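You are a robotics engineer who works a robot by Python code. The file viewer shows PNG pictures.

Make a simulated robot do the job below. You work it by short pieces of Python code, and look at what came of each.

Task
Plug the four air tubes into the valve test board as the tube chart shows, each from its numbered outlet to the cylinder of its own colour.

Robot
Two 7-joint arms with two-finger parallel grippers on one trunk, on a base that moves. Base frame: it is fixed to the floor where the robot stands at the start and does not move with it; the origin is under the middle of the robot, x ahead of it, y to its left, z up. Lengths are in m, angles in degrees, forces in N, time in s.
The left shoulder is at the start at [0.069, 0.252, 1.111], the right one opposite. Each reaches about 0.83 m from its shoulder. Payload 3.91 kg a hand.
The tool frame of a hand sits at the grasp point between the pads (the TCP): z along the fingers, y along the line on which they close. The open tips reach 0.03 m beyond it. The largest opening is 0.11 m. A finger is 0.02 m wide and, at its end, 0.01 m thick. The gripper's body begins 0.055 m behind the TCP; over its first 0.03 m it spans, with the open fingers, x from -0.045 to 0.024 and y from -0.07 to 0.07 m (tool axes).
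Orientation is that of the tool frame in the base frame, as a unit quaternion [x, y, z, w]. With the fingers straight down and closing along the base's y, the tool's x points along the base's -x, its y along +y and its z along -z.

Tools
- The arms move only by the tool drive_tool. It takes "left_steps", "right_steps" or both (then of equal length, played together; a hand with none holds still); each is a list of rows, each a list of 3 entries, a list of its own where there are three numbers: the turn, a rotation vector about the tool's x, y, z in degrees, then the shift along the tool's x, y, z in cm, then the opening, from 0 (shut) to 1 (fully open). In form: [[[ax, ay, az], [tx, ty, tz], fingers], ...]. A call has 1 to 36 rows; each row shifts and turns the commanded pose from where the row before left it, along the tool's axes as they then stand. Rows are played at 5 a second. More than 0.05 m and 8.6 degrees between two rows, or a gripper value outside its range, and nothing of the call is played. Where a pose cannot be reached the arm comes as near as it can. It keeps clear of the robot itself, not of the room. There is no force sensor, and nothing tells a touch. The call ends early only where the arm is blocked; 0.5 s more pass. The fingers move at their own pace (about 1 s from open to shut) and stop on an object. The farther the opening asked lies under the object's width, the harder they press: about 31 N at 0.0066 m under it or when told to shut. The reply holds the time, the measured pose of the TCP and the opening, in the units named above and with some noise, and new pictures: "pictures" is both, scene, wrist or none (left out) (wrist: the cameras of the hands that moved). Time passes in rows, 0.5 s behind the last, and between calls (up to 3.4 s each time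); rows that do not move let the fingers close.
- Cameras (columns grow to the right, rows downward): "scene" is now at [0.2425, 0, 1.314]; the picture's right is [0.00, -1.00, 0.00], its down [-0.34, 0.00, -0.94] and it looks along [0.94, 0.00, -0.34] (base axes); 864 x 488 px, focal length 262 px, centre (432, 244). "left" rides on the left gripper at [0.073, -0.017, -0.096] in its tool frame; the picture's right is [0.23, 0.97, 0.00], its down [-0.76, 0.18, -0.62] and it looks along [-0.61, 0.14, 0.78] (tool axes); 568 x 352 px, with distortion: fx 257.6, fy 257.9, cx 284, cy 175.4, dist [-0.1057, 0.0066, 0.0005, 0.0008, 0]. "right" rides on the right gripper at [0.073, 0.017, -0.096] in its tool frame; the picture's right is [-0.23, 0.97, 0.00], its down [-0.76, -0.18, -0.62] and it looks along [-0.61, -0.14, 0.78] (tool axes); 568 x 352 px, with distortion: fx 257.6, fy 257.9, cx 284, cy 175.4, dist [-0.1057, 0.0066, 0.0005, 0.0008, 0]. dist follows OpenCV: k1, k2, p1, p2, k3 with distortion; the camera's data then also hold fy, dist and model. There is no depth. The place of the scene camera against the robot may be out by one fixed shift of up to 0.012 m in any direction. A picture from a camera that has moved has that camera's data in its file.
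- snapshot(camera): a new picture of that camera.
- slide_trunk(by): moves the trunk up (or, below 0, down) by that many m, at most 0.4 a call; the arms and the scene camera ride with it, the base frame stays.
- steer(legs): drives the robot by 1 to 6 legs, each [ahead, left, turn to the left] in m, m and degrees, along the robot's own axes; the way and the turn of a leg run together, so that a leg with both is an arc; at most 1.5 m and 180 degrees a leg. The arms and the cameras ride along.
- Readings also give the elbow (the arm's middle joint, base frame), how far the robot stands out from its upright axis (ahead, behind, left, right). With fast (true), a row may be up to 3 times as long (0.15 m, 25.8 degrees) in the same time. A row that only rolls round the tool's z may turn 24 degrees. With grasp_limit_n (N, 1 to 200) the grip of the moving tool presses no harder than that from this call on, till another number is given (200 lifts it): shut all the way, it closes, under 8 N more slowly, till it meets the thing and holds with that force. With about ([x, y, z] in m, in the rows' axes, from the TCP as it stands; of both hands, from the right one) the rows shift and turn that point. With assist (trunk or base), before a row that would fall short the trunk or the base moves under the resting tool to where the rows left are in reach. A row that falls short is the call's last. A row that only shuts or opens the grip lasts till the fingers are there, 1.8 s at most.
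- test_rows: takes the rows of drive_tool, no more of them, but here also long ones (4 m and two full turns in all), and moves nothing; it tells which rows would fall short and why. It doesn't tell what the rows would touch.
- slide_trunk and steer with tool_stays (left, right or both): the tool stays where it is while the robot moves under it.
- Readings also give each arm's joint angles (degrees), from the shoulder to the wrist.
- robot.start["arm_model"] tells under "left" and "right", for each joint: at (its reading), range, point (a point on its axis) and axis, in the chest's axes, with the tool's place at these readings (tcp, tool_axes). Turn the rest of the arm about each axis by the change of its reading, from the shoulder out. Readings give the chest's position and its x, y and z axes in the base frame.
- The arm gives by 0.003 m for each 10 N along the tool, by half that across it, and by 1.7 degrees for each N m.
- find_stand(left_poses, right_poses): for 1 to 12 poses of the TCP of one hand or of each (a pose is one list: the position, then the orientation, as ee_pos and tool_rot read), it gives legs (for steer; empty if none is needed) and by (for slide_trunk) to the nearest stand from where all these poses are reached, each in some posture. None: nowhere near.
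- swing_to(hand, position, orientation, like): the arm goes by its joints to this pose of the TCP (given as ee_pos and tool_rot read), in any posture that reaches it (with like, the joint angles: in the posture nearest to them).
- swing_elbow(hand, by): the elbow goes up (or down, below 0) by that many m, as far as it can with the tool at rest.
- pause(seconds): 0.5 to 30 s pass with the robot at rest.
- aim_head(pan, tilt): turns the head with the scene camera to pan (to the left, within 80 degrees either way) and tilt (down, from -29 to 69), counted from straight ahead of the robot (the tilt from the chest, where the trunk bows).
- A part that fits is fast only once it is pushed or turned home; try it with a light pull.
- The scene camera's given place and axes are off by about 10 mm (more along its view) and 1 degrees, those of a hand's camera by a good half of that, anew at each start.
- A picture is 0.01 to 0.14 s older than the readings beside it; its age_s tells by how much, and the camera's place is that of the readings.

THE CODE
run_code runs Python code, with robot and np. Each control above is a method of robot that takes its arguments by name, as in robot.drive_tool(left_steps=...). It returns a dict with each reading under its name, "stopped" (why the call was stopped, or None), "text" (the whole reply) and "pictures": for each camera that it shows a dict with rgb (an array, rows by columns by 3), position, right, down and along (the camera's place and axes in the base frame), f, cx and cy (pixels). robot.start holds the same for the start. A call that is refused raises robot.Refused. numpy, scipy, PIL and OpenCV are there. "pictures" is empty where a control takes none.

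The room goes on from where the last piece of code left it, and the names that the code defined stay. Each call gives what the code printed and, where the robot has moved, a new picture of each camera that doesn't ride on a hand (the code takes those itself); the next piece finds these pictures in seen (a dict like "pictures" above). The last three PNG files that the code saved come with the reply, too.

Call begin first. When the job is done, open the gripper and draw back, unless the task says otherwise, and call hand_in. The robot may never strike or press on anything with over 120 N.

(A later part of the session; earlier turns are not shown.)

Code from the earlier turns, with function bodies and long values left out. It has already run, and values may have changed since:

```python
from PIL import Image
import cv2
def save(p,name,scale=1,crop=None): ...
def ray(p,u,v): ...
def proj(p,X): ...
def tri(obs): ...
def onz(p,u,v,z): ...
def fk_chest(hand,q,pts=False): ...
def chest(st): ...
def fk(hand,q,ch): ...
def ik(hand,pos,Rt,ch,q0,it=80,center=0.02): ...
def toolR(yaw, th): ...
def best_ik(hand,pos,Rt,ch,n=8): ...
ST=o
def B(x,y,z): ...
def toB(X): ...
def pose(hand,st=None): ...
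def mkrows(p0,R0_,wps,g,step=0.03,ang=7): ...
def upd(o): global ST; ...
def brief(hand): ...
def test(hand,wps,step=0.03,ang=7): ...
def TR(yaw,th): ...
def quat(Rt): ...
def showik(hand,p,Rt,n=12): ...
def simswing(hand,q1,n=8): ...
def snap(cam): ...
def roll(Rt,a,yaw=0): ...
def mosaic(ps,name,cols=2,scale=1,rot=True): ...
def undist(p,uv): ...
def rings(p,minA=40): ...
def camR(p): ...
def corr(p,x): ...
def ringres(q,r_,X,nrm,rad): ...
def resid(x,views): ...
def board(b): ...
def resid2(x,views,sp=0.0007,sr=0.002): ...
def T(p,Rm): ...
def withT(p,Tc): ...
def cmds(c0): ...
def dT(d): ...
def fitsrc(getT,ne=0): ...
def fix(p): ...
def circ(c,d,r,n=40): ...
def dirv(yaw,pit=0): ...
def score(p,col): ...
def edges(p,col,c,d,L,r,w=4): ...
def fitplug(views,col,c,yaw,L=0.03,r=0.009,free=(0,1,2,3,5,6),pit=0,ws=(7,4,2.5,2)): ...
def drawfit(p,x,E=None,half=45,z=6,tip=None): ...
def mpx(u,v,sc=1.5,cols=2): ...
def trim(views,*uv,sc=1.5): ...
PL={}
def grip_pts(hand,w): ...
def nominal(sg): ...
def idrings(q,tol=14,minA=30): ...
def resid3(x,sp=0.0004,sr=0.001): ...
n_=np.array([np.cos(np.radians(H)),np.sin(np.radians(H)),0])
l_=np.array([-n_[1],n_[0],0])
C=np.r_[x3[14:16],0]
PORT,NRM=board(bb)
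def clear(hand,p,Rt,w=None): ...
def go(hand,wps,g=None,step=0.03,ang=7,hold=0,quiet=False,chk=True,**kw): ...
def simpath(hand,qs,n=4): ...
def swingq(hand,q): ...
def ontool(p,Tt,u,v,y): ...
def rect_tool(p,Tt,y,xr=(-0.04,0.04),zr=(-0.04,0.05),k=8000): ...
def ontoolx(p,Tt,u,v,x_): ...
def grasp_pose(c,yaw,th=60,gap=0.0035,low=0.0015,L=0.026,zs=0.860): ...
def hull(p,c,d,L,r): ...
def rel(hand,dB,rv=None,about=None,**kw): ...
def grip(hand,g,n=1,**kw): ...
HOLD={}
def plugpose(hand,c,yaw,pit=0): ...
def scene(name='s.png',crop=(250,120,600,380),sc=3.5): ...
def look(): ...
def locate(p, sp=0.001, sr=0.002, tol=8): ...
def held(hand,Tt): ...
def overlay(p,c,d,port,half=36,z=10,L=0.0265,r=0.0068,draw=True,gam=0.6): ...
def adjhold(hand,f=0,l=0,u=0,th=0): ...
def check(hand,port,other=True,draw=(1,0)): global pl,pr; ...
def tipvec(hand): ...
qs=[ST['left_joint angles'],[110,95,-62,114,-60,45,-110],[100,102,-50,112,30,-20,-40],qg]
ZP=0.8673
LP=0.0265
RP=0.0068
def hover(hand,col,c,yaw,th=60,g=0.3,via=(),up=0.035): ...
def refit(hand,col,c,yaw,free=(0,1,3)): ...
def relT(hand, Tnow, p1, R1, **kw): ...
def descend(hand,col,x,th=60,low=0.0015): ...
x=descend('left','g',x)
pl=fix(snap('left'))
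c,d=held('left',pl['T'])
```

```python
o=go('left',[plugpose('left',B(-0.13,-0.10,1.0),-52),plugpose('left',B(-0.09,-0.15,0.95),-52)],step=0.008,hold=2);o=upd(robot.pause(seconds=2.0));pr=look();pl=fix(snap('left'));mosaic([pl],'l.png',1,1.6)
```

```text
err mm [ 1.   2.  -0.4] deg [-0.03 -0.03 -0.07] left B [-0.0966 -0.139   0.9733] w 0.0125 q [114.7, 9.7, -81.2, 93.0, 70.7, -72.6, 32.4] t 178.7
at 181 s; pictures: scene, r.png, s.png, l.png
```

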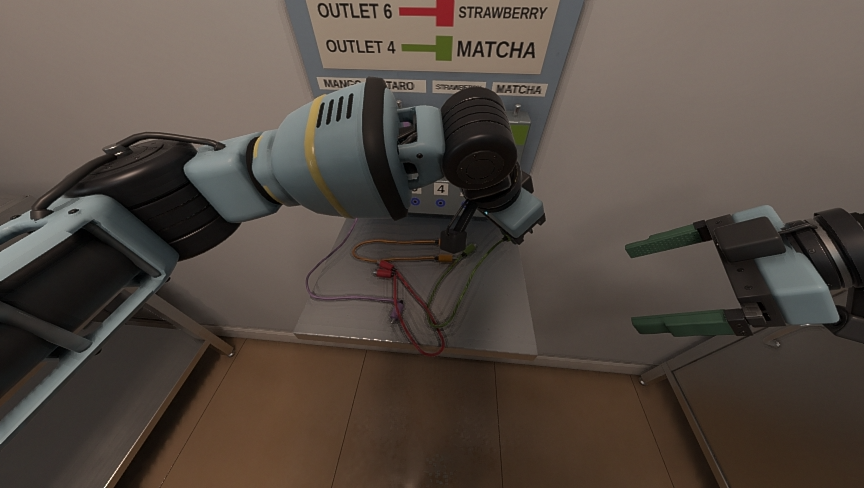

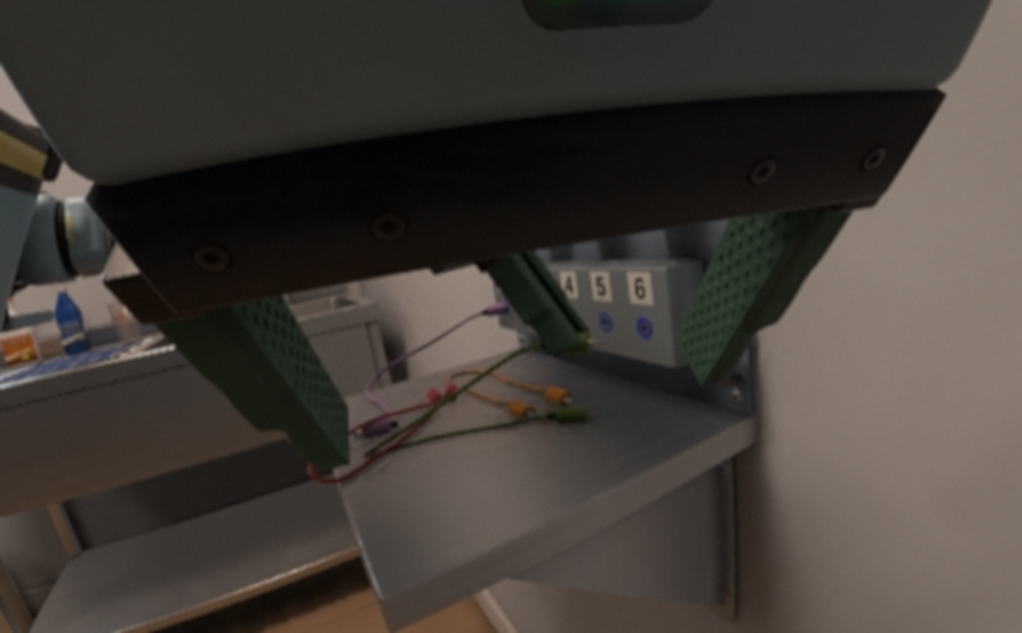

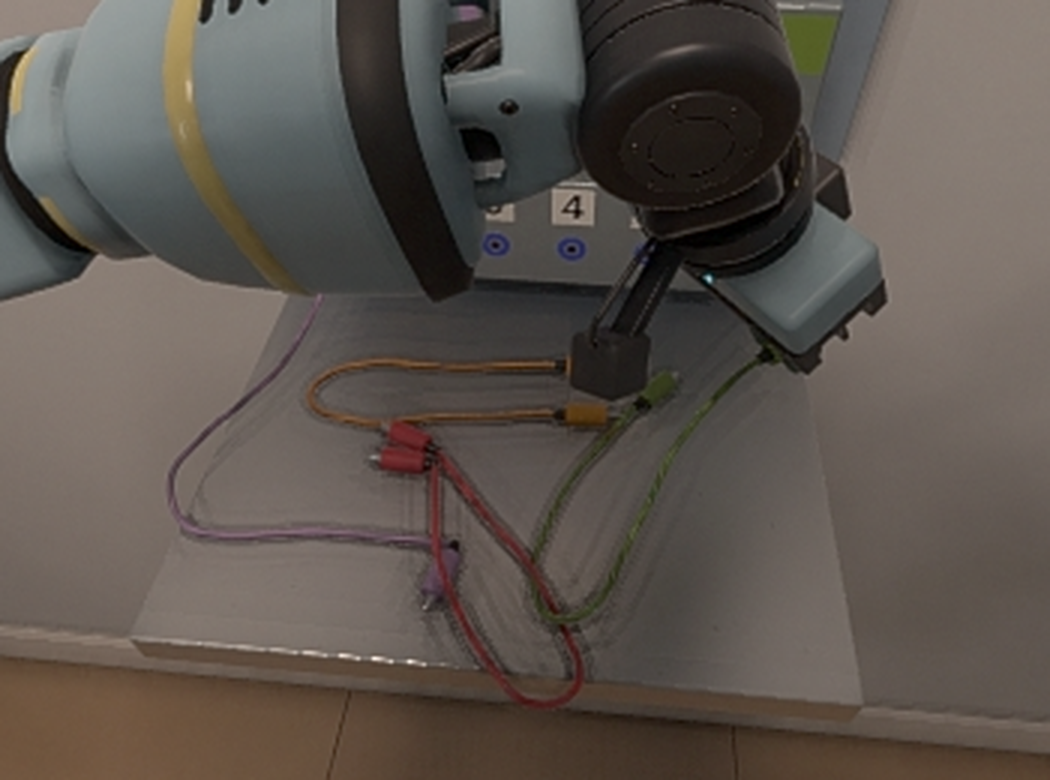

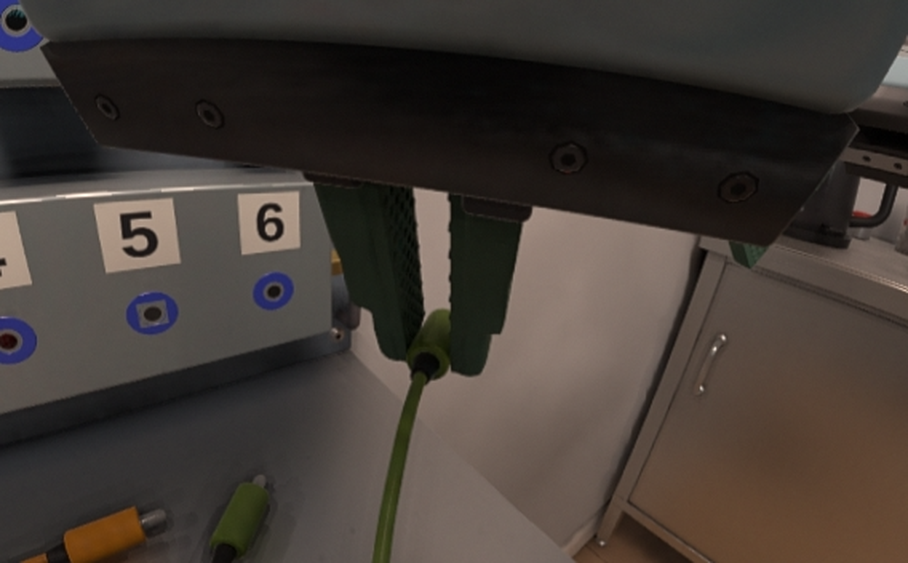

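```python
w=[plugpose('left',B(-0.17,-0.04,1.03),-45),plugpose('left',B(-0.21,0.06,1.02),-40,10),plugpose('left',B(-0.21,0.125,0.99),-40,15)]
o=go('left',w[:2],step=0.012,hold=2);pr=look()
```

```text
err mm [0.5 0.3 0.4] deg [ 0.34 -0.21 -0.06] left B [-0.2217  0.07    1.0417] w 0.0125 q [116.4, 50.4, -68.8, 143.7, 72.2, -79.1, 54.4] t 186.1
at 186 s; pictures: scene, r.png, s.png
```

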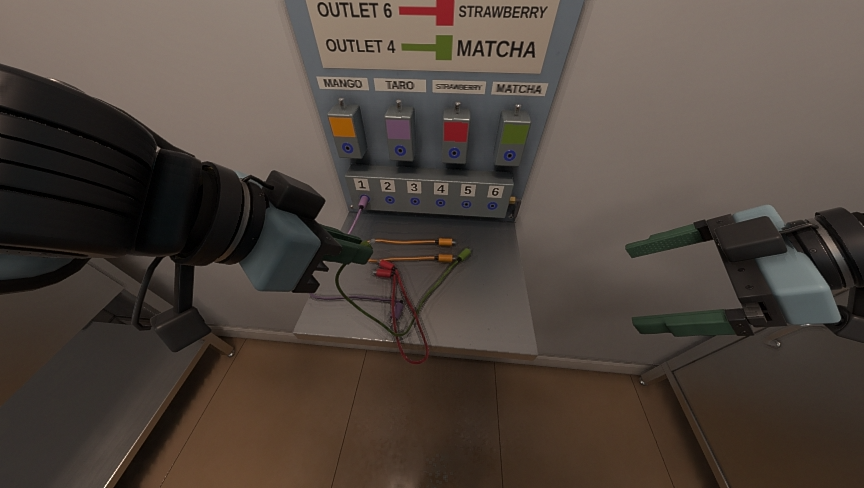

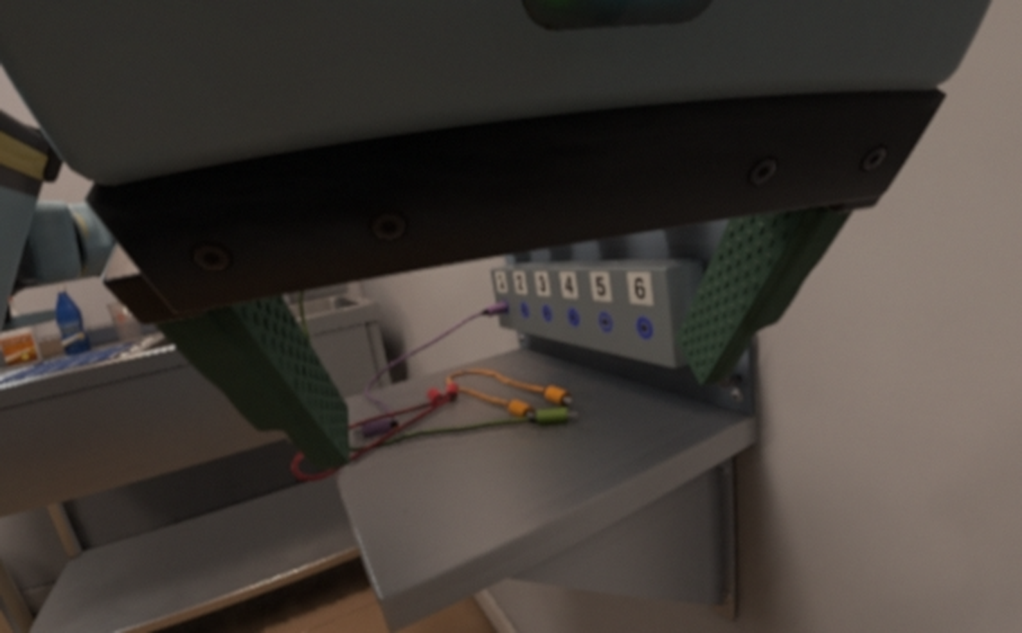

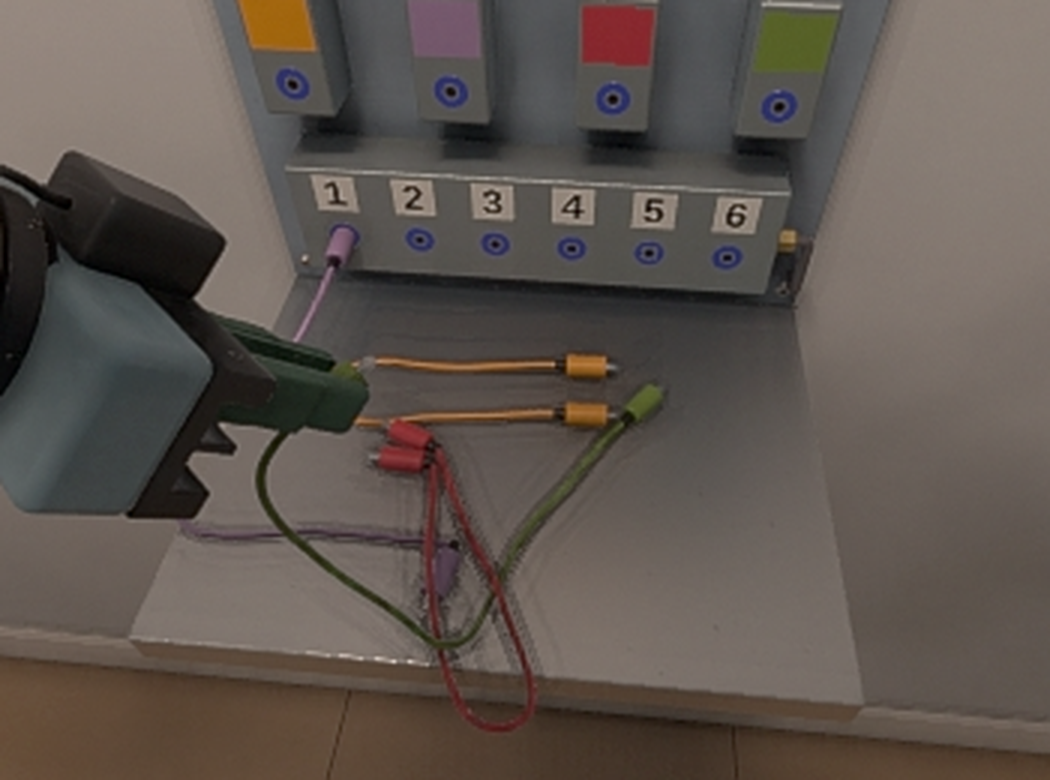

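```python
o=go('left',[plugpose('left',B(-0.195,0.10,1.0),-48,0),plugpose('left',B(-0.195,0.125,0.965),-48,0)],step=0.012,hold=1)
o=go('right',[(B(-0.14,-0.12,1.02),TR(75,65)),(B(-0.115,0.02,0.95),TR(75,72))],g=0.5,hold=3)
pr=fix(snap('right'));mosaic([pr],'r.png',1,2.4);_=scene(sc=3)
```

```text
err mm [-0.3 -2.4 -0.8] deg [-0.02  0.16  0.22] left B [-0.2034  0.131   0.9879] w 0.0125 q [110.7, 61.6, -72.1, 137.4, 81.1, -73.8, 29.2] t 188.4
 err mm [ 0.4 -0.8 -2. ] deg [-0.24 -0.13  0.05] right B [-0.1146  0.0192  0.948 ] w 0.0545 q [112.9, 10.1, -79.3, 88.7, 83.0, -81.7, 2.0] t 191.7
at 192 s; pictures: scene, r.png, s.png
```

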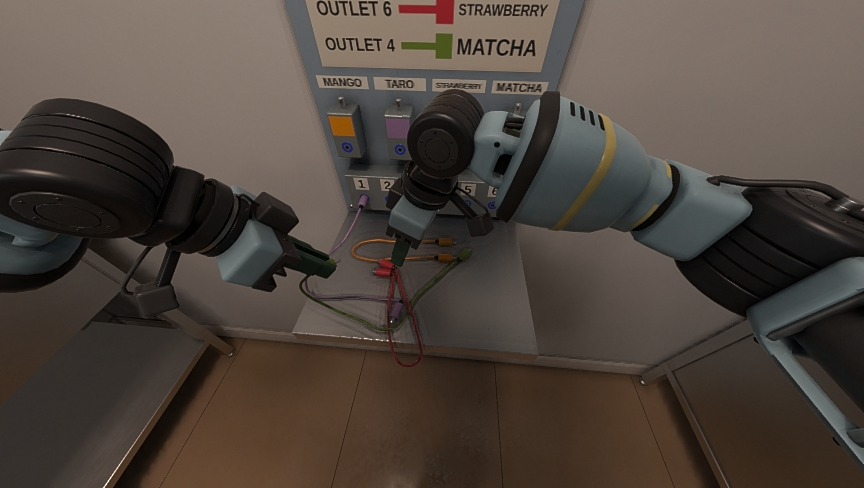

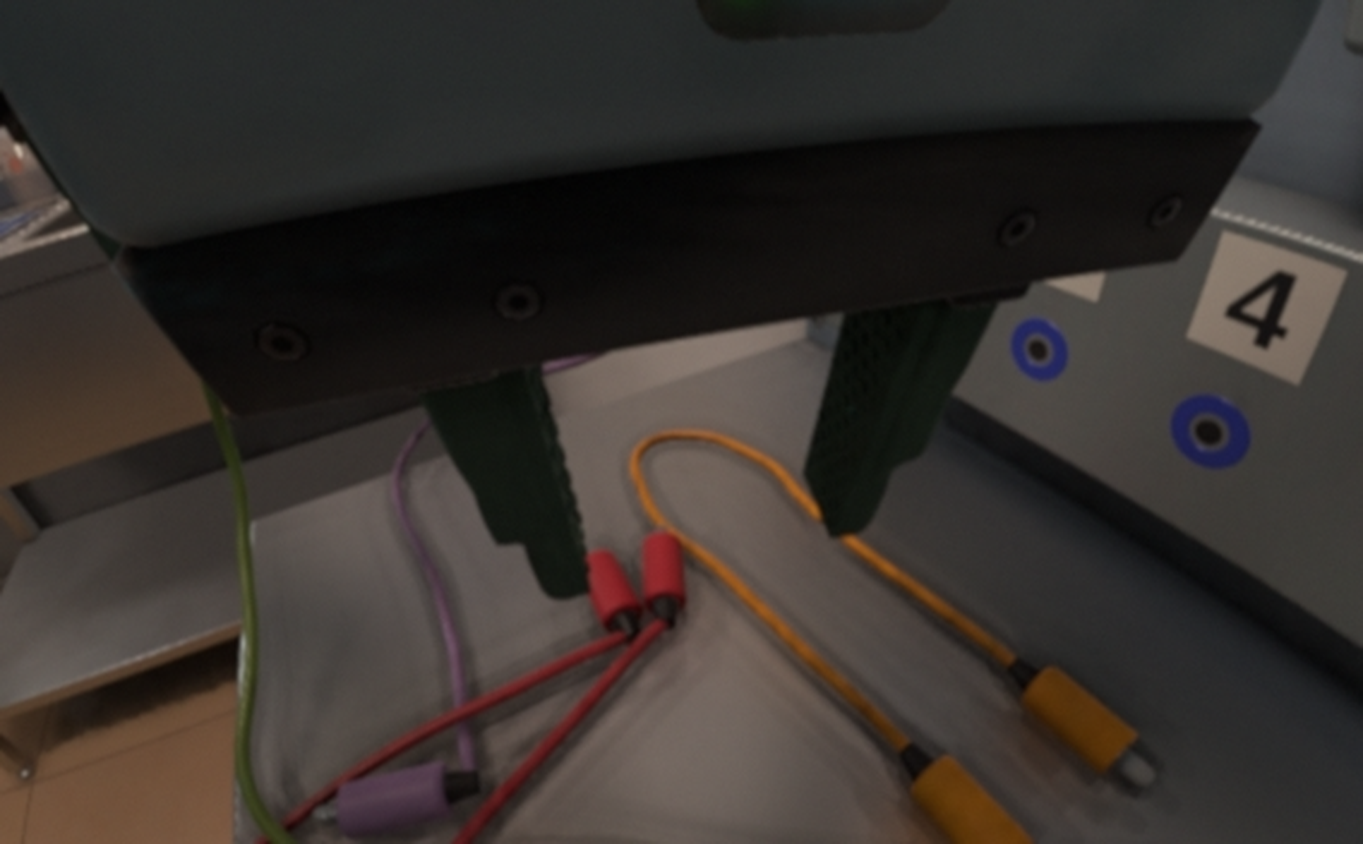

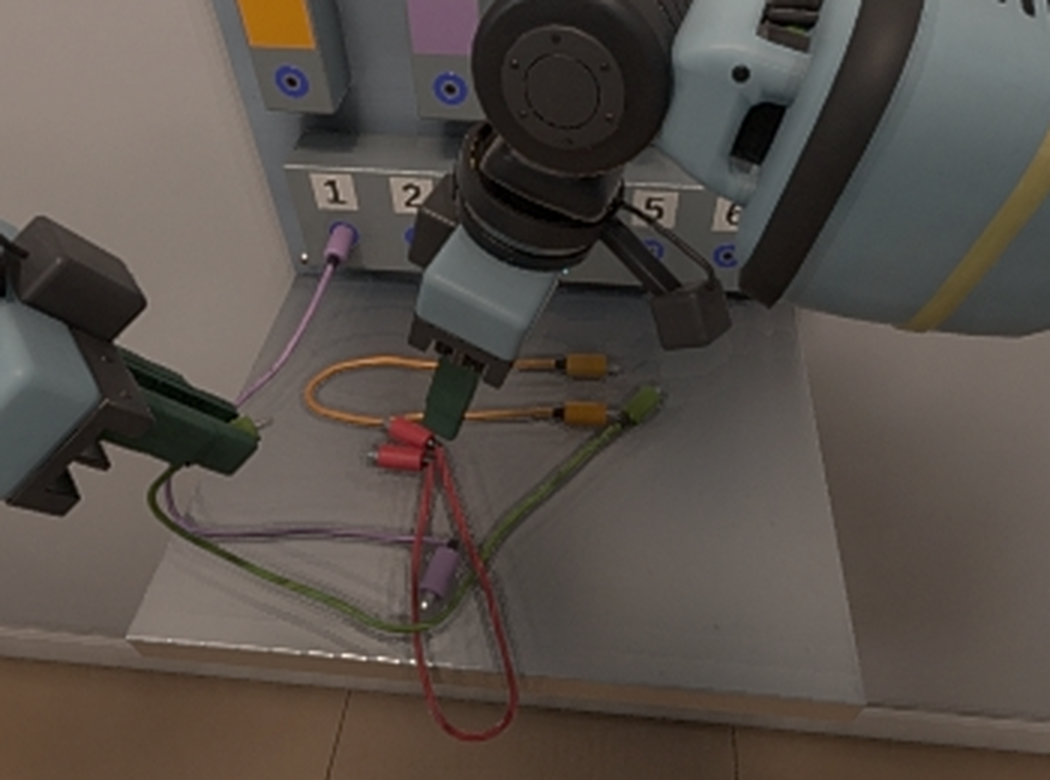

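```python
def topview(p,xr,yr,z=ZP,k=5000,gam=0.7,grid=0.02):
    xs=np.arange(xr[1],xr[0],-1/k);ys=np.arange(yr[1],yr[0],-1/k);Y,X=np.meshgrid(ys,xs)
    P=C+X.reshape(-1,1)*n_+Y.reshape(-1,1)*l_+[0,0,z];uv=proj(p,P).reshape(*X.shape,2).astype(np.float32)
    im=cv2.remap(p['rgb'],uv[...,0],uv[...,1],cv2.INTER_CUBIC);im=(255*(im/255.)**gam).astype(np.uint8).copy();ov=im.copy()
    for g in np.arange(-0.4,0.4,grid):
        if xr[0]<g<xr[1]: v=int((xr[1]-g)*k);cv2.line(ov,(0,v),(im.shape[1],v),(255,255,255),1);cv2.putText(im,f'{g:.2f}',(2,v-2),0,0.45,(255,255,0));cv2.putText(ov,f'{g:.2f}',(2,v-2),0,0.45,(255,255,0))
        if yr[0]<g<yr[1]: u=int((yr[1]-g)*k);cv2.line(ov,(u,0),(u,im.shape[0]),(255,255,255),1);cv2.putText(im,f'{g:.2f}',(u+2,12),0,0.45,(255,255,0));cv2.putText(ov,f'{g:.2f}',(u+2,12),0,0.45,(255,255,0))
    return cv2.addWeighted(im,0.65,ov,0.35,0)
def rpx(u,v,sc): return 567.5-u/sc,351.5-v/sc
x1,res,E1=fitplug([pr],'r',onz(pr,*rpx(662,570,2.4),ZP),65,LP,RP,free=(0,1,3),ws=(3,2,2));print(toB(x1[:3]),x1[3],res)
x2_,res,E2=fitplug([pr],'r',onz(pr,*rpx(613,587,2.4),ZP),90,LP,RP,free=(0,1,3),ws=(3,2,2));print(toB(x2_[:3]),x2_[3],res)
Image.fromarray(np.hstack([topview(pr,(-0.18,-0.06),(0.0,0.12),k=5000,grid=0.01),drawfit(pr,x1,E1[0],50,6)])).save('z.png')
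```

```text
[-0.1101  0.0659  0.8673] 65.59986226066025 0.21213814816678678
[-0.1283  0.0685  0.8673] 87.71325770978275 0.28396133794565515
at 192 s; pictures: z.png
```

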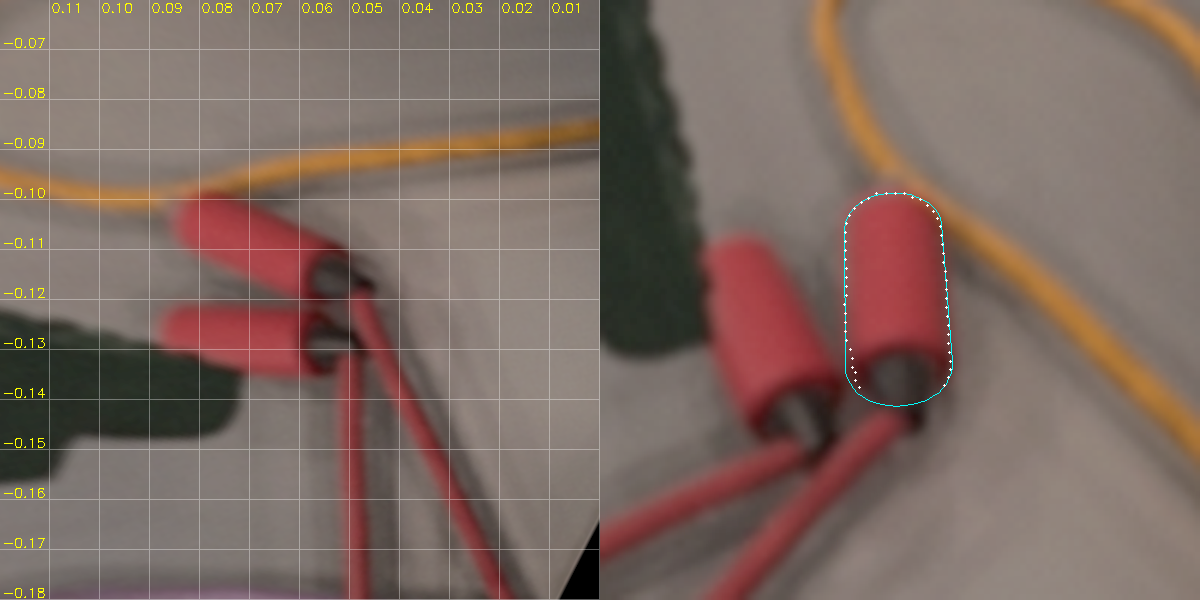

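```python
o=rel('left',[0.005,0.015,0],step=0.01)
def corner_pose(cx,cy,cz,yaw,th):
    # pose with the fingertips' lower corner (mid-way between the pads) at this board point
    Rt=TR(yaw,th);return B(cx,cy,cz)-Rt@[0.01,0,0.03],Rt
w_=0.026
o=go('right',[corner_pose(-0.1222-w_/2,0.080,0.884,88,62)],g=w_/0.11,step=0.015,hold=3)
pr=fix(snap('right'))
xx,res,E=fitplug([pr],'r',x2_[:3],x2_[3],LP,RP,free=(0,1,3),ws=(3,2,2));print(toB(xx[:3]),xx[3],res)
print('pad corner',toB(pr['T'][:3,:3]@[0.01,-ST['right_width']/2,0.03]+pr['T'][:3,3]))
mosaic([pr],'r.png',1,2.4)
```

```text
err mm [-2.2  1.7  1.4] deg [0. 0. 0.] left B [-0.2002  0.1476  0.9893] w 0.0125 q [110.5, 64.4, -71.1, 136.4, 83.1, -73.2, 25.4] t 192.5
 err mm [0.6 1.4 1.5] deg [ 0.27 -0.09 -0.19] right B [-0.1348  0.0762  0.9167] w 0.0257 q [105.7, 6.5, -78.1, 87.3, 81.0, -71.7, -10.4] t 194.2
[-0.1282  0.0687  0.8673] 87.9521401237157 0.267142641340115
pad corner [-0.1222  0.0811  0.8859]
at 194 s; pictures: scene, r.png
```

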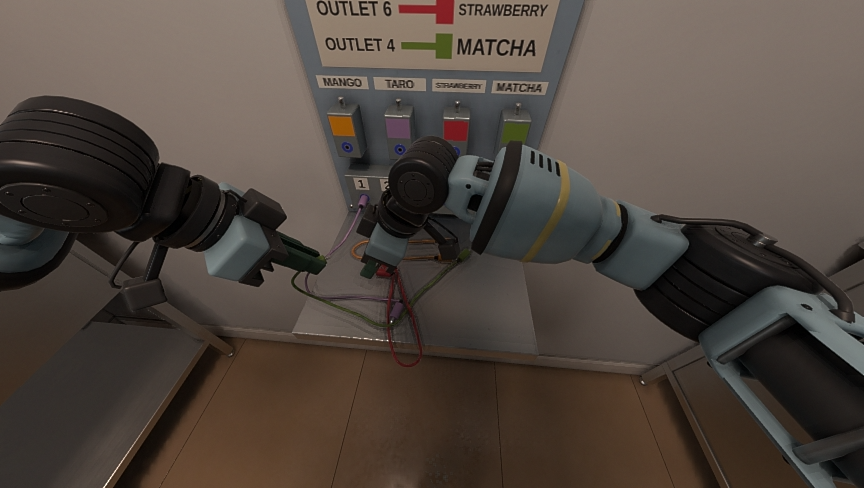

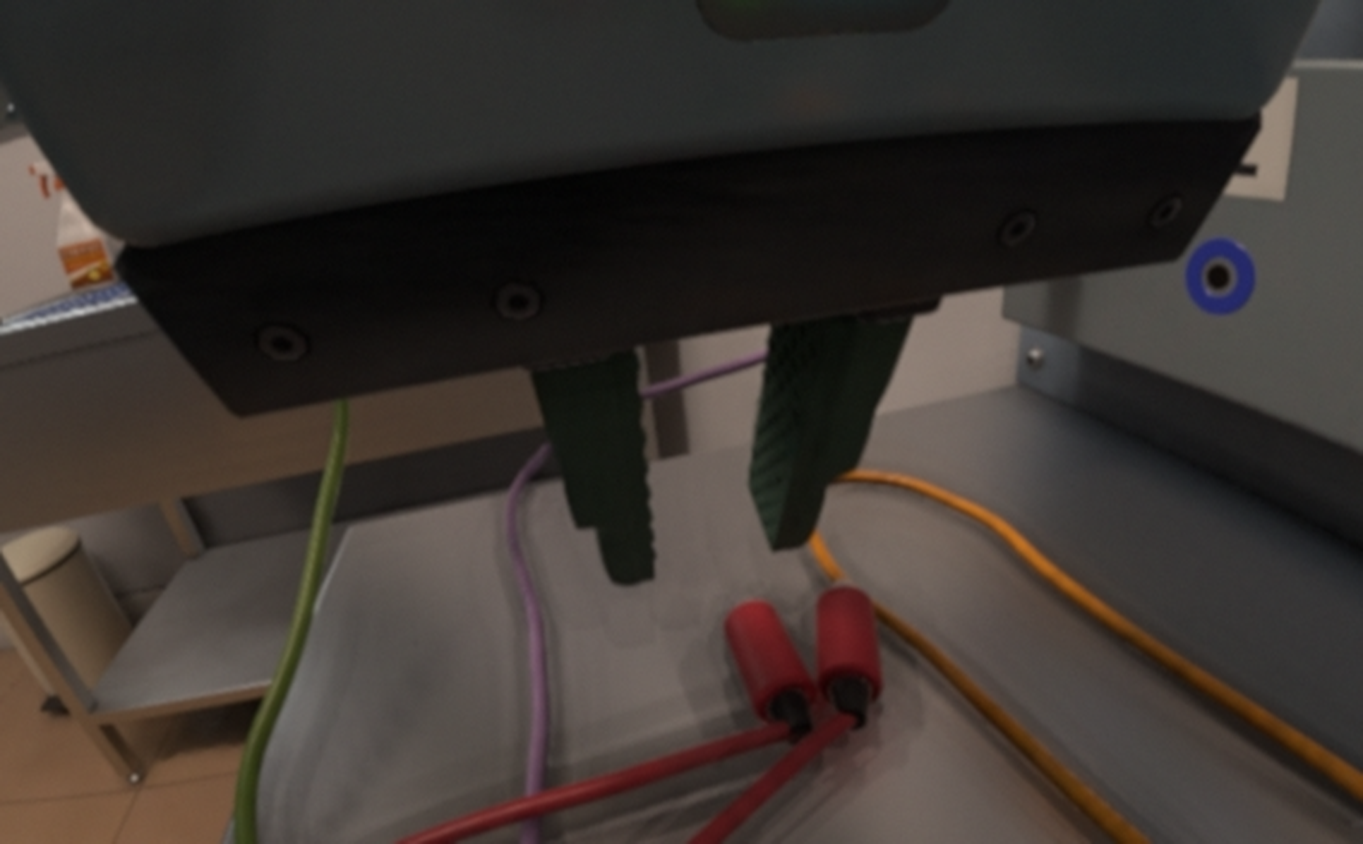

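```python
o=rel('right',[0.0003,-0.001,-0.0225],step=0.005,hold=2);p1_=fix(snap('right'))
o=rel('right',[-0.004,-0.008,0],step=0.002);o=rel('right',[-0.008,-0.009,0],step=0.003);o=rel('right',[-0.012,0,0],step=0.003,hold=3)
pr=fix(snap('right'));mosaic([p1_,pr],'r.png',1,2)
```

```text
err mm [ 0.1 -2.3 -1. ] deg [-0.18 -0.01 -0.08] right B [-0.1344  0.0728  0.8932] w 0.0257 q [104.3, 6.8, -80.2, 86.7, 80.1, -69.2, -11.2] t 195.7
 err mm [-0.9  3.6  1.2] deg [0.18 0.01 0.08] right B [-0.1393  0.0684  0.8944] w 0.0257 q [104.1, 8.2, -80.1, 89.0, 79.8, -69.4, -10.4] t 197.1
 err mm [-0.  -0.5 -0.8] deg [0. 0. 0.] right B [-0.1473  0.0589  0.8936] w 0.0257 q [103.8, 10.1, -80.1, 92.3, 79.3, -69.6, -8.9] t 198.6
 err mm [ 0.7 -1.8  0.8] deg [-0.18 -0.01 -0.08] right B [-0.1586  0.0571  0.8944] w 0.0257 q [103.6, 10.7, -80.3, 95.0, 78.4, -69.8, -6.8] t 200.1
at 200 s; pictures: scene, r.png
```

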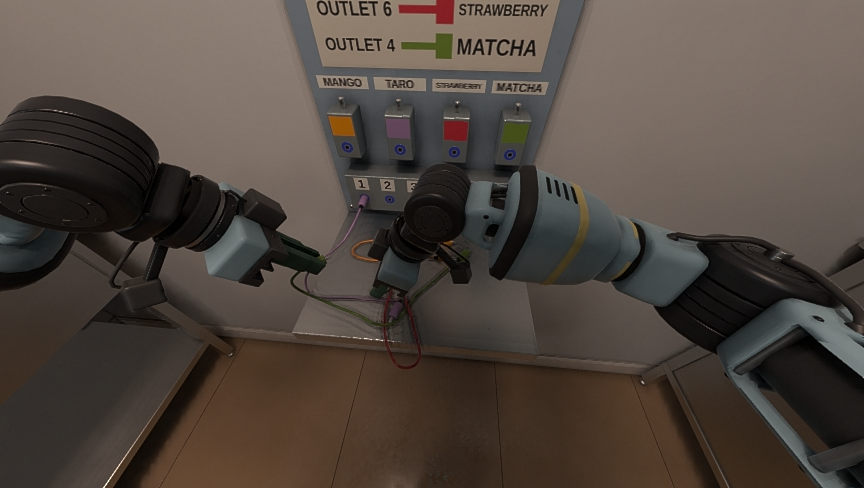

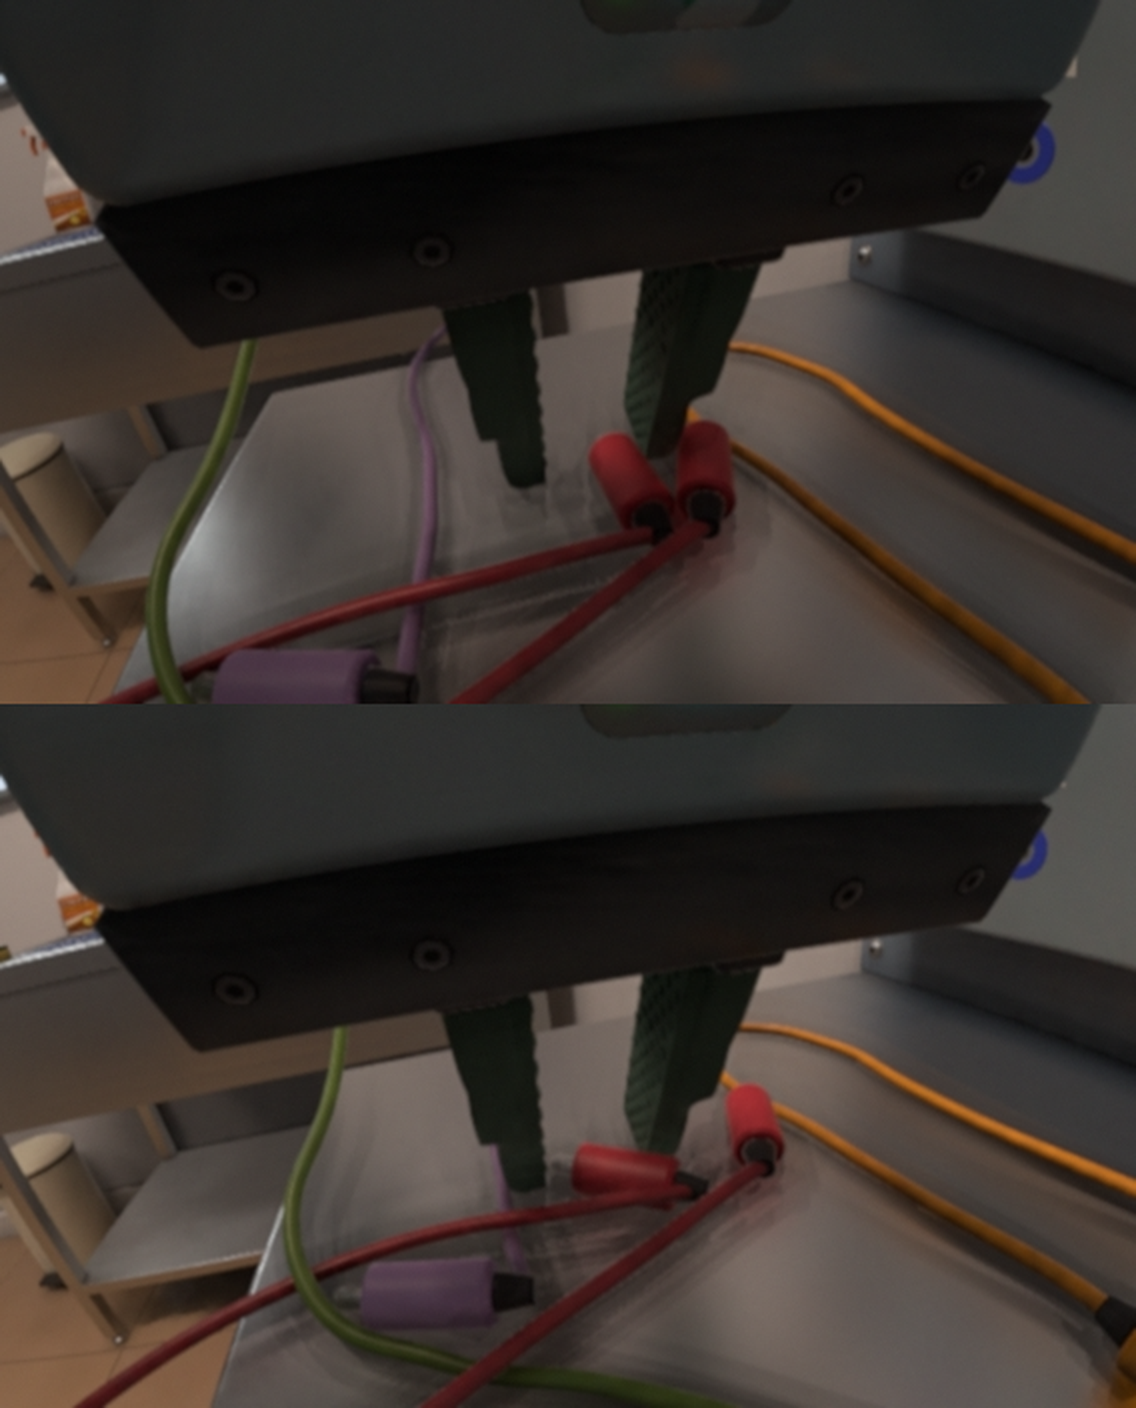

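```python
o=rel('right',[0.001,0.003,0.03],step=0.01)
x,p=hover('right','r',x1[:3],x1[3],g=0.22,up=0.03)
Image.fromarray(topview(p,(-0.18,-0.06),(0.0,0.12),k=6000,grid=0.01)).save('z.png')
```

```text
err mm [0.8 0.9 0.5] deg [ 0.09 -0.07 -0.02] right B [-0.1567  0.061   0.9249] w 0.0257 q [106.0, 10.0, -78.1, 95.0, 80.6, -72.4, -5.9] t 201.2
clear (47, 31) (47, 1)
 err mm [-2.5 -0.7  0.8] deg [0.03 0.29 0.35] right B [-0.1183  0.0526  0.9233] w 0.0248 q [106.4, 10.7, -79.0, 94.3, 70.4, -70.3, 15.9] t 203.1
plug [-0.1153  0.0649  0.8673] yaw 64.7 res 0.43 66
at 203 s; pictures: scene, l.png, z.png
```

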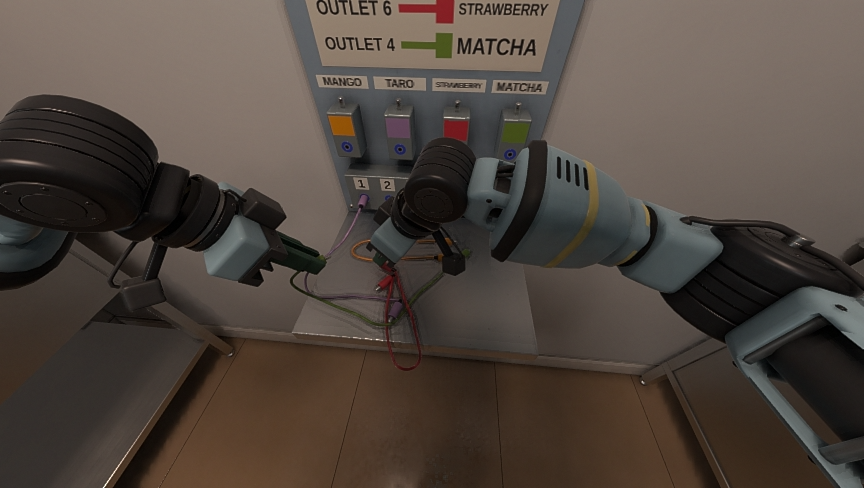

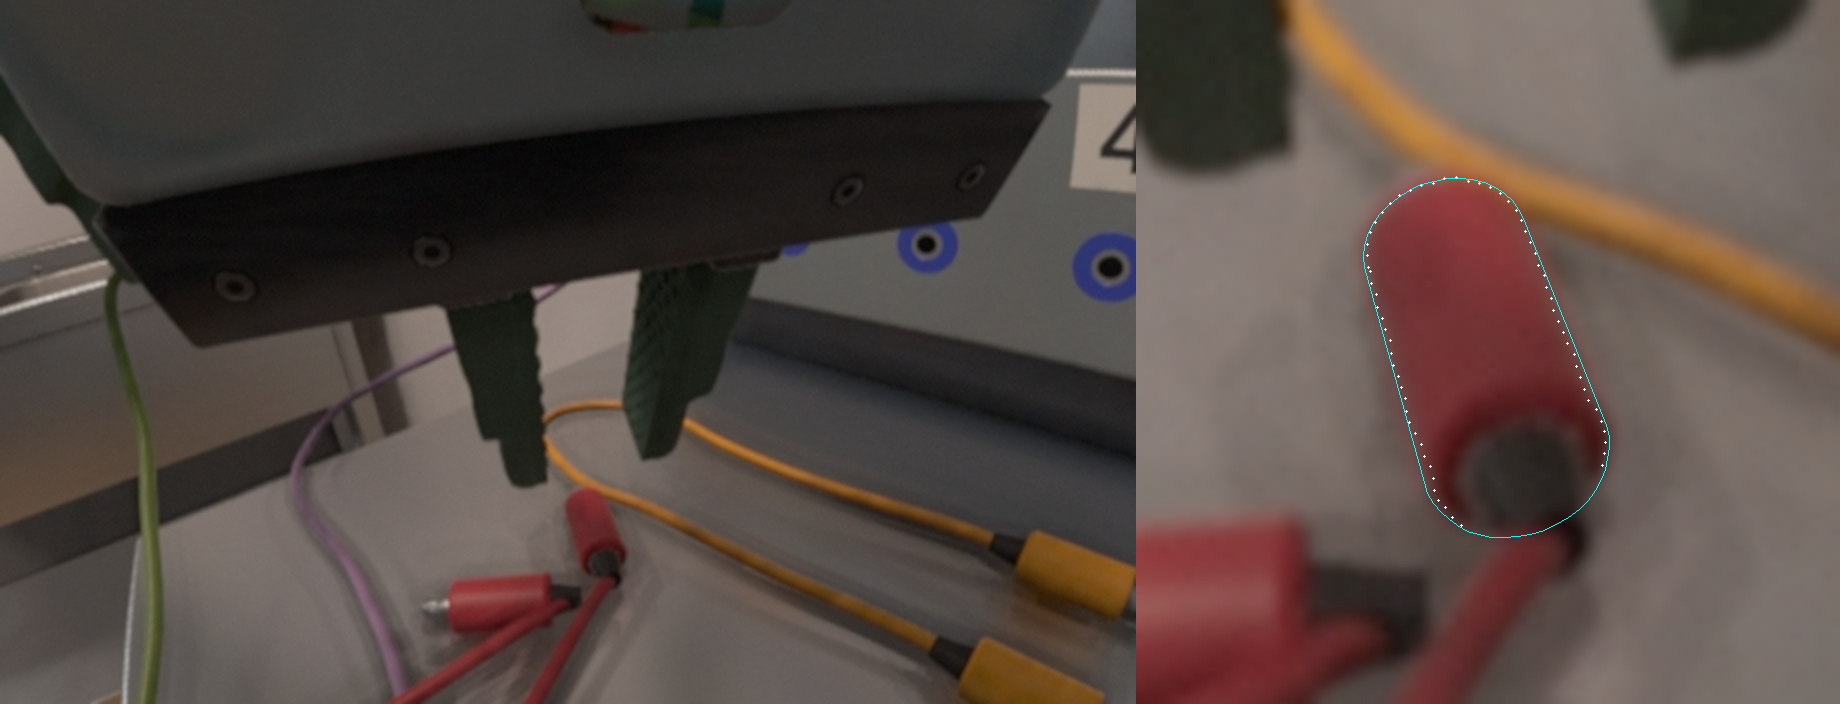

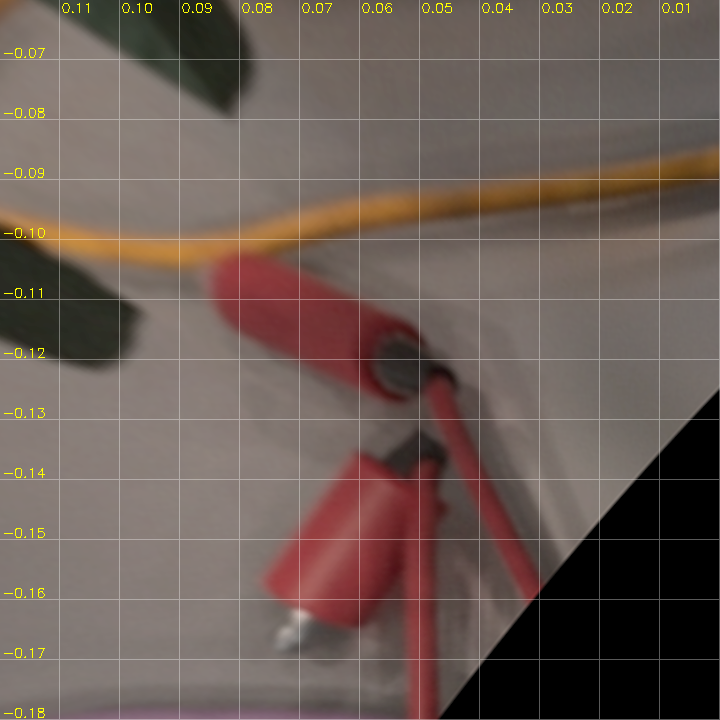

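```python
o=grip('right',0.195,1)
x=descend('right','r',x,low=0.001)
```

```text
right B [-0.1183  0.0526  0.9231] w 0.0216 q [106.4, 10.7, -79.0, 94.3, 70.4, -70.3, 15.9] t 203.7
 err mm [ 0.9  1.7 -0.5] deg [ 0.02 -0.05 -0.04] right B [-0.1204  0.0539  0.8955] w 0.0216 q [104.3, 11.0, -81.6, 94.9, 66.8, -67.7, 18.2] t 204.8
plug [-0.1146  0.065   0.8673] yaw 65.0 res 0.39 65
 err mm [-0.2 -1.4 -0. ] deg [ 0.07 -0.08 -0.27] right B [-0.1208  0.0513  0.8923] w 0.0216 q [103.9, 11.1, -81.7, 94.9, 66.6, -67.5, 18.0] t 205.5
plug [-0.1141  0.0647  0.8673] yaw 65.4 res 0.26 63
in tool [0.0001 0.     0.028 ] wanted [ 0.0003 -0.0005  0.0283]
at 206 s; pictures: scene, l.png
```

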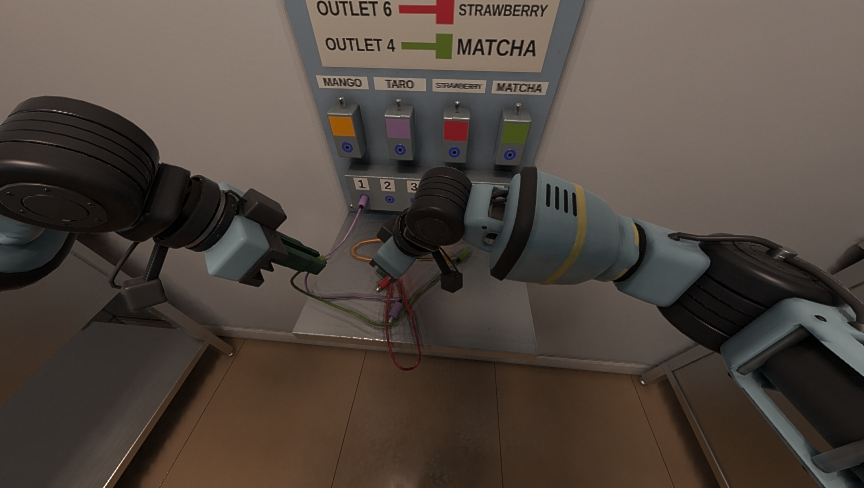

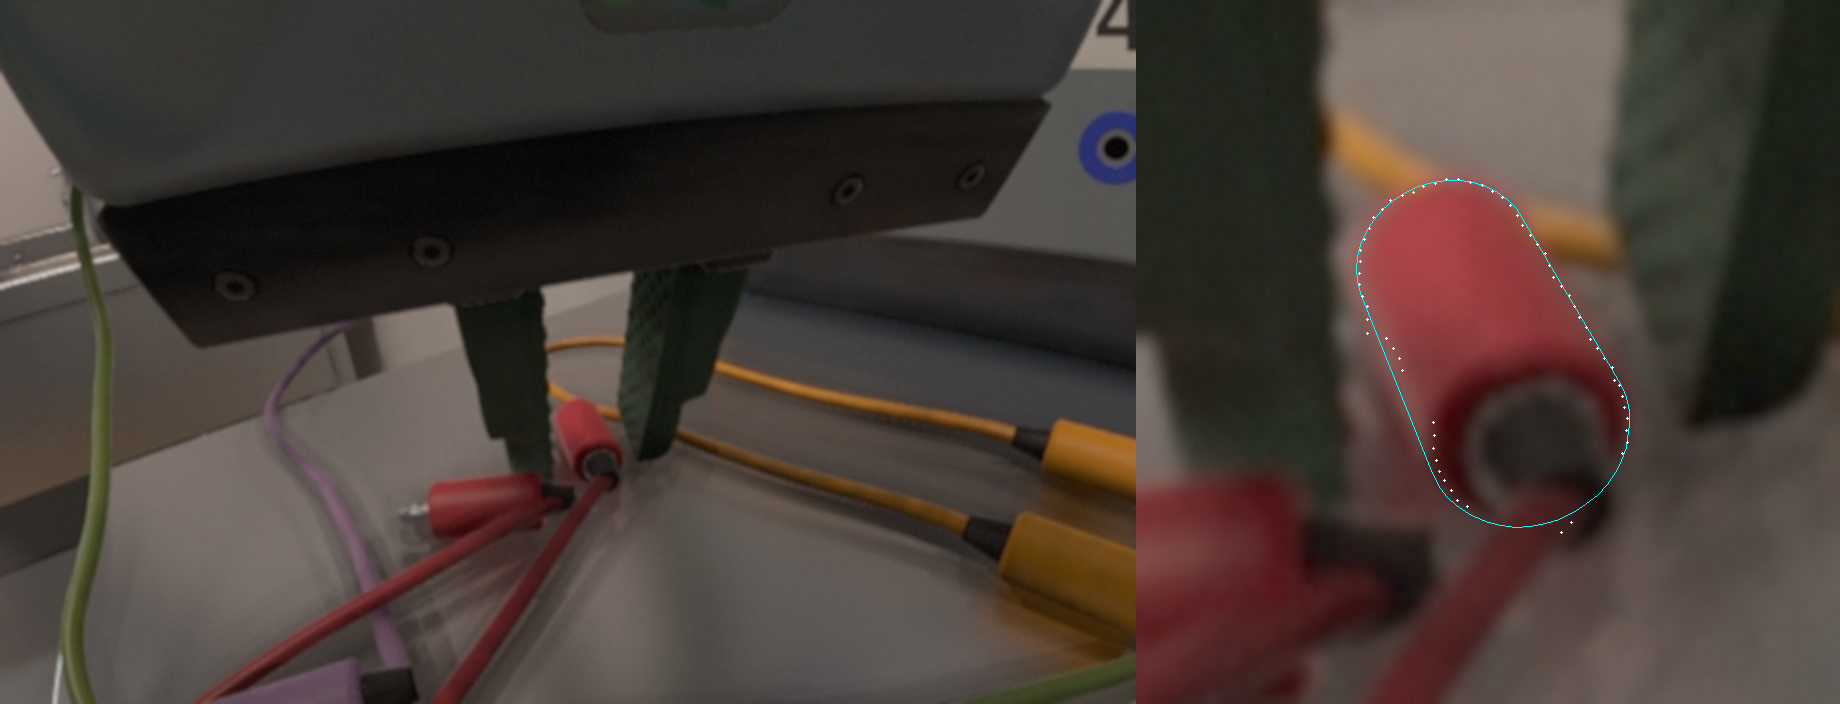

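```python
o=grip('right',0,2)
o=rel('right',[0.003,-0.003,0.03],step=0.01,hold=2)
pr=fix(snap('right'));c,d=held('right',pr['T']);Image.fromarray(overlay(pr,c,d,None)).save('z.png')
w=[plugpose('right',B(-0.10,-0.02,0.93),45),plugpose('right',B(-0.08,-0.09,0.94),25)]
print([clear('right',*a) for a in w])
o=go('right',w,step=0.01,ang=4,hold=2);_=scene(sc=3)
```

```text
right B [-0.1207  0.0512  0.8924] w 0.0126 q [103.9, 11.2, -81.7, 94.9, 66.6, -67.5, 18.0] t 206.3
 err mm [1.3 2.4 0.1] deg [0. 0. 0.] right B [-0.1165  0.0506  0.9225] w 0.0126 q [106.4, 11.3, -79.4, 95.1, 69.4, -70.1, 17.4] t 207.6
[(52, 63), (53, 73)]
 err mm [-1.6 -2.3 -0.3] deg [-0.18 -0.04 -0.1 ] right B [-0.0942 -0.0982  0.964 ] w 0.0126 q [109.8, 28.6, -76.2, 111.6, 61.1, -84.5, 54.7] t 211.4
at 212 s; pictures: scene, z.png, s.png
```

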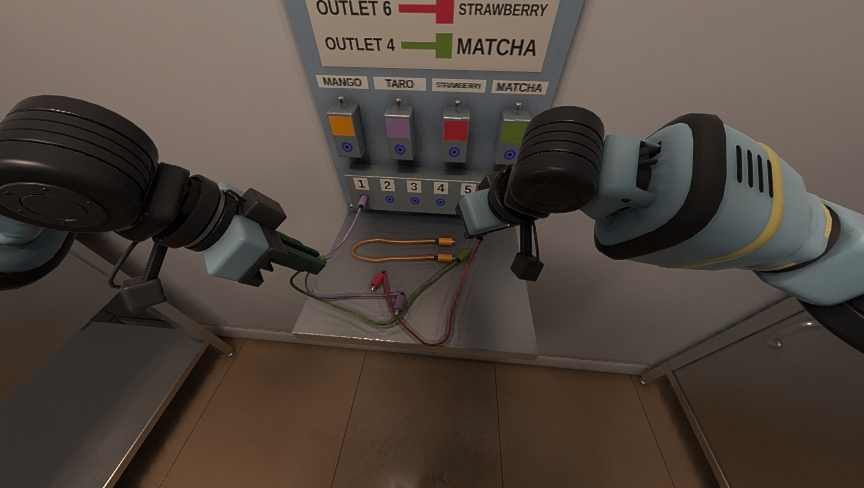

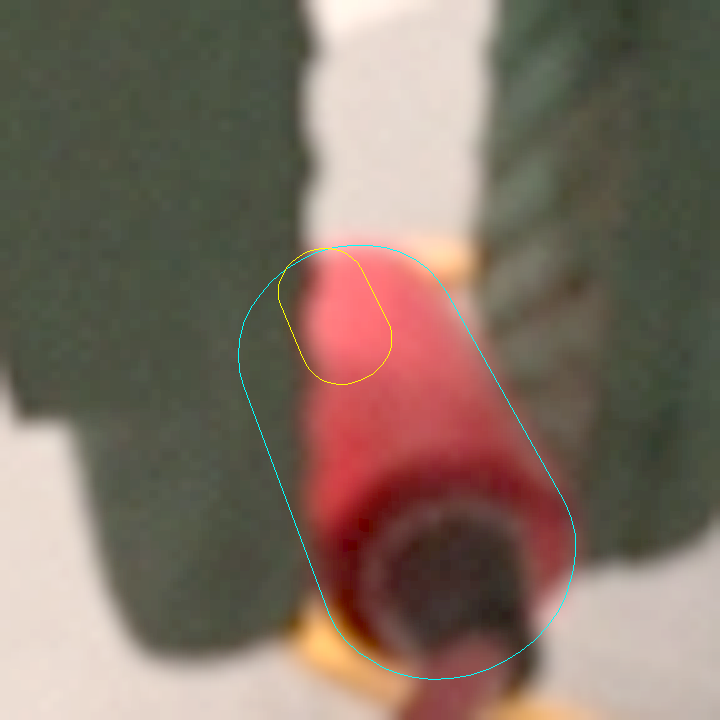

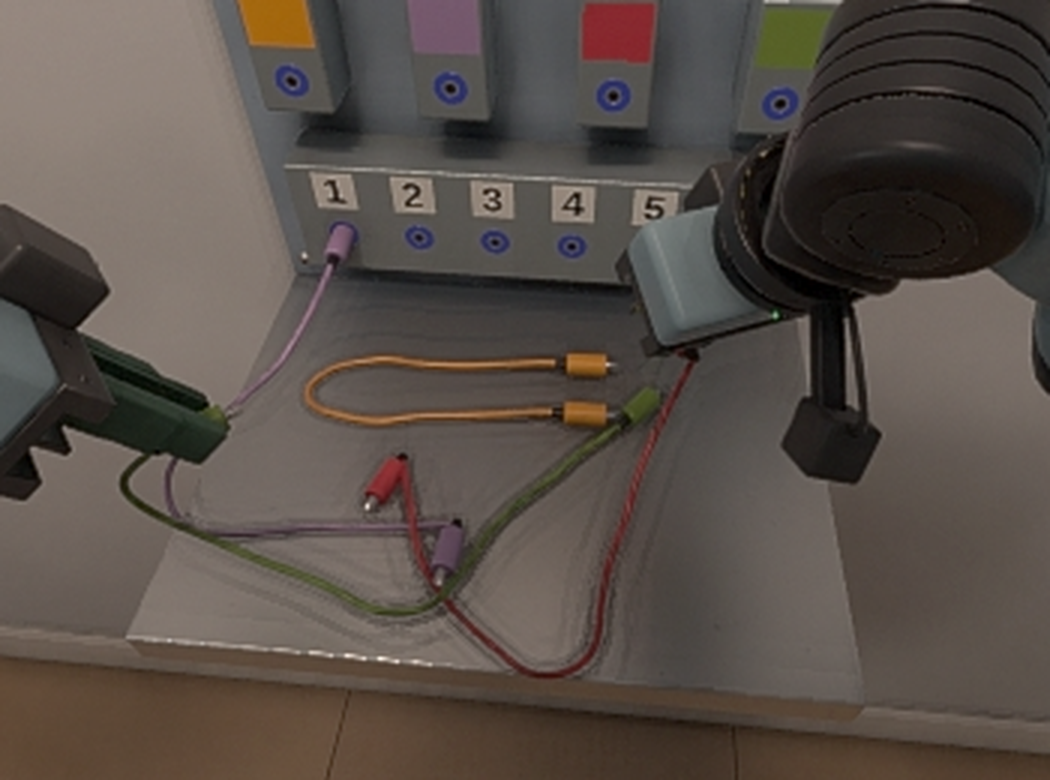

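```python
adjhold('right',l=0.0002,u=0.0002)
def prepose(hand,port,gap): return plugpose(hand,PORT[port]-NRM*(0.0222+gap),0)
o=go('right',[prepose('right','o6',0.012)],step=0.01,ang=4,hold=3)
e,vs=check('right','o6');mosaic(vs,'r.png',1,1.8)
```

```text
err mm [2.7 0.8 0.1] deg [0.03 0.1  0.44] right B [-0.0454 -0.1244  0.9598] w 0.0126 q [110.6, 24.8, -77.2, 102.0, 55.7, -91.7, 71.6] t 214.1
right rings ['o3', 'o4', 'o5'] shift mm [-1.   0.5  0.3] rot [-0.05  0.06  0.12] rms 0.31
left rings [] shift mm [0. 0. 0.] rot [0. 0. 0.] rms 0.0
tip-port mm [-10.57   1.33   0.25] yaw 0.4 pitch -0.14
at 214 s; pictures: scene, z.png, r.png
```

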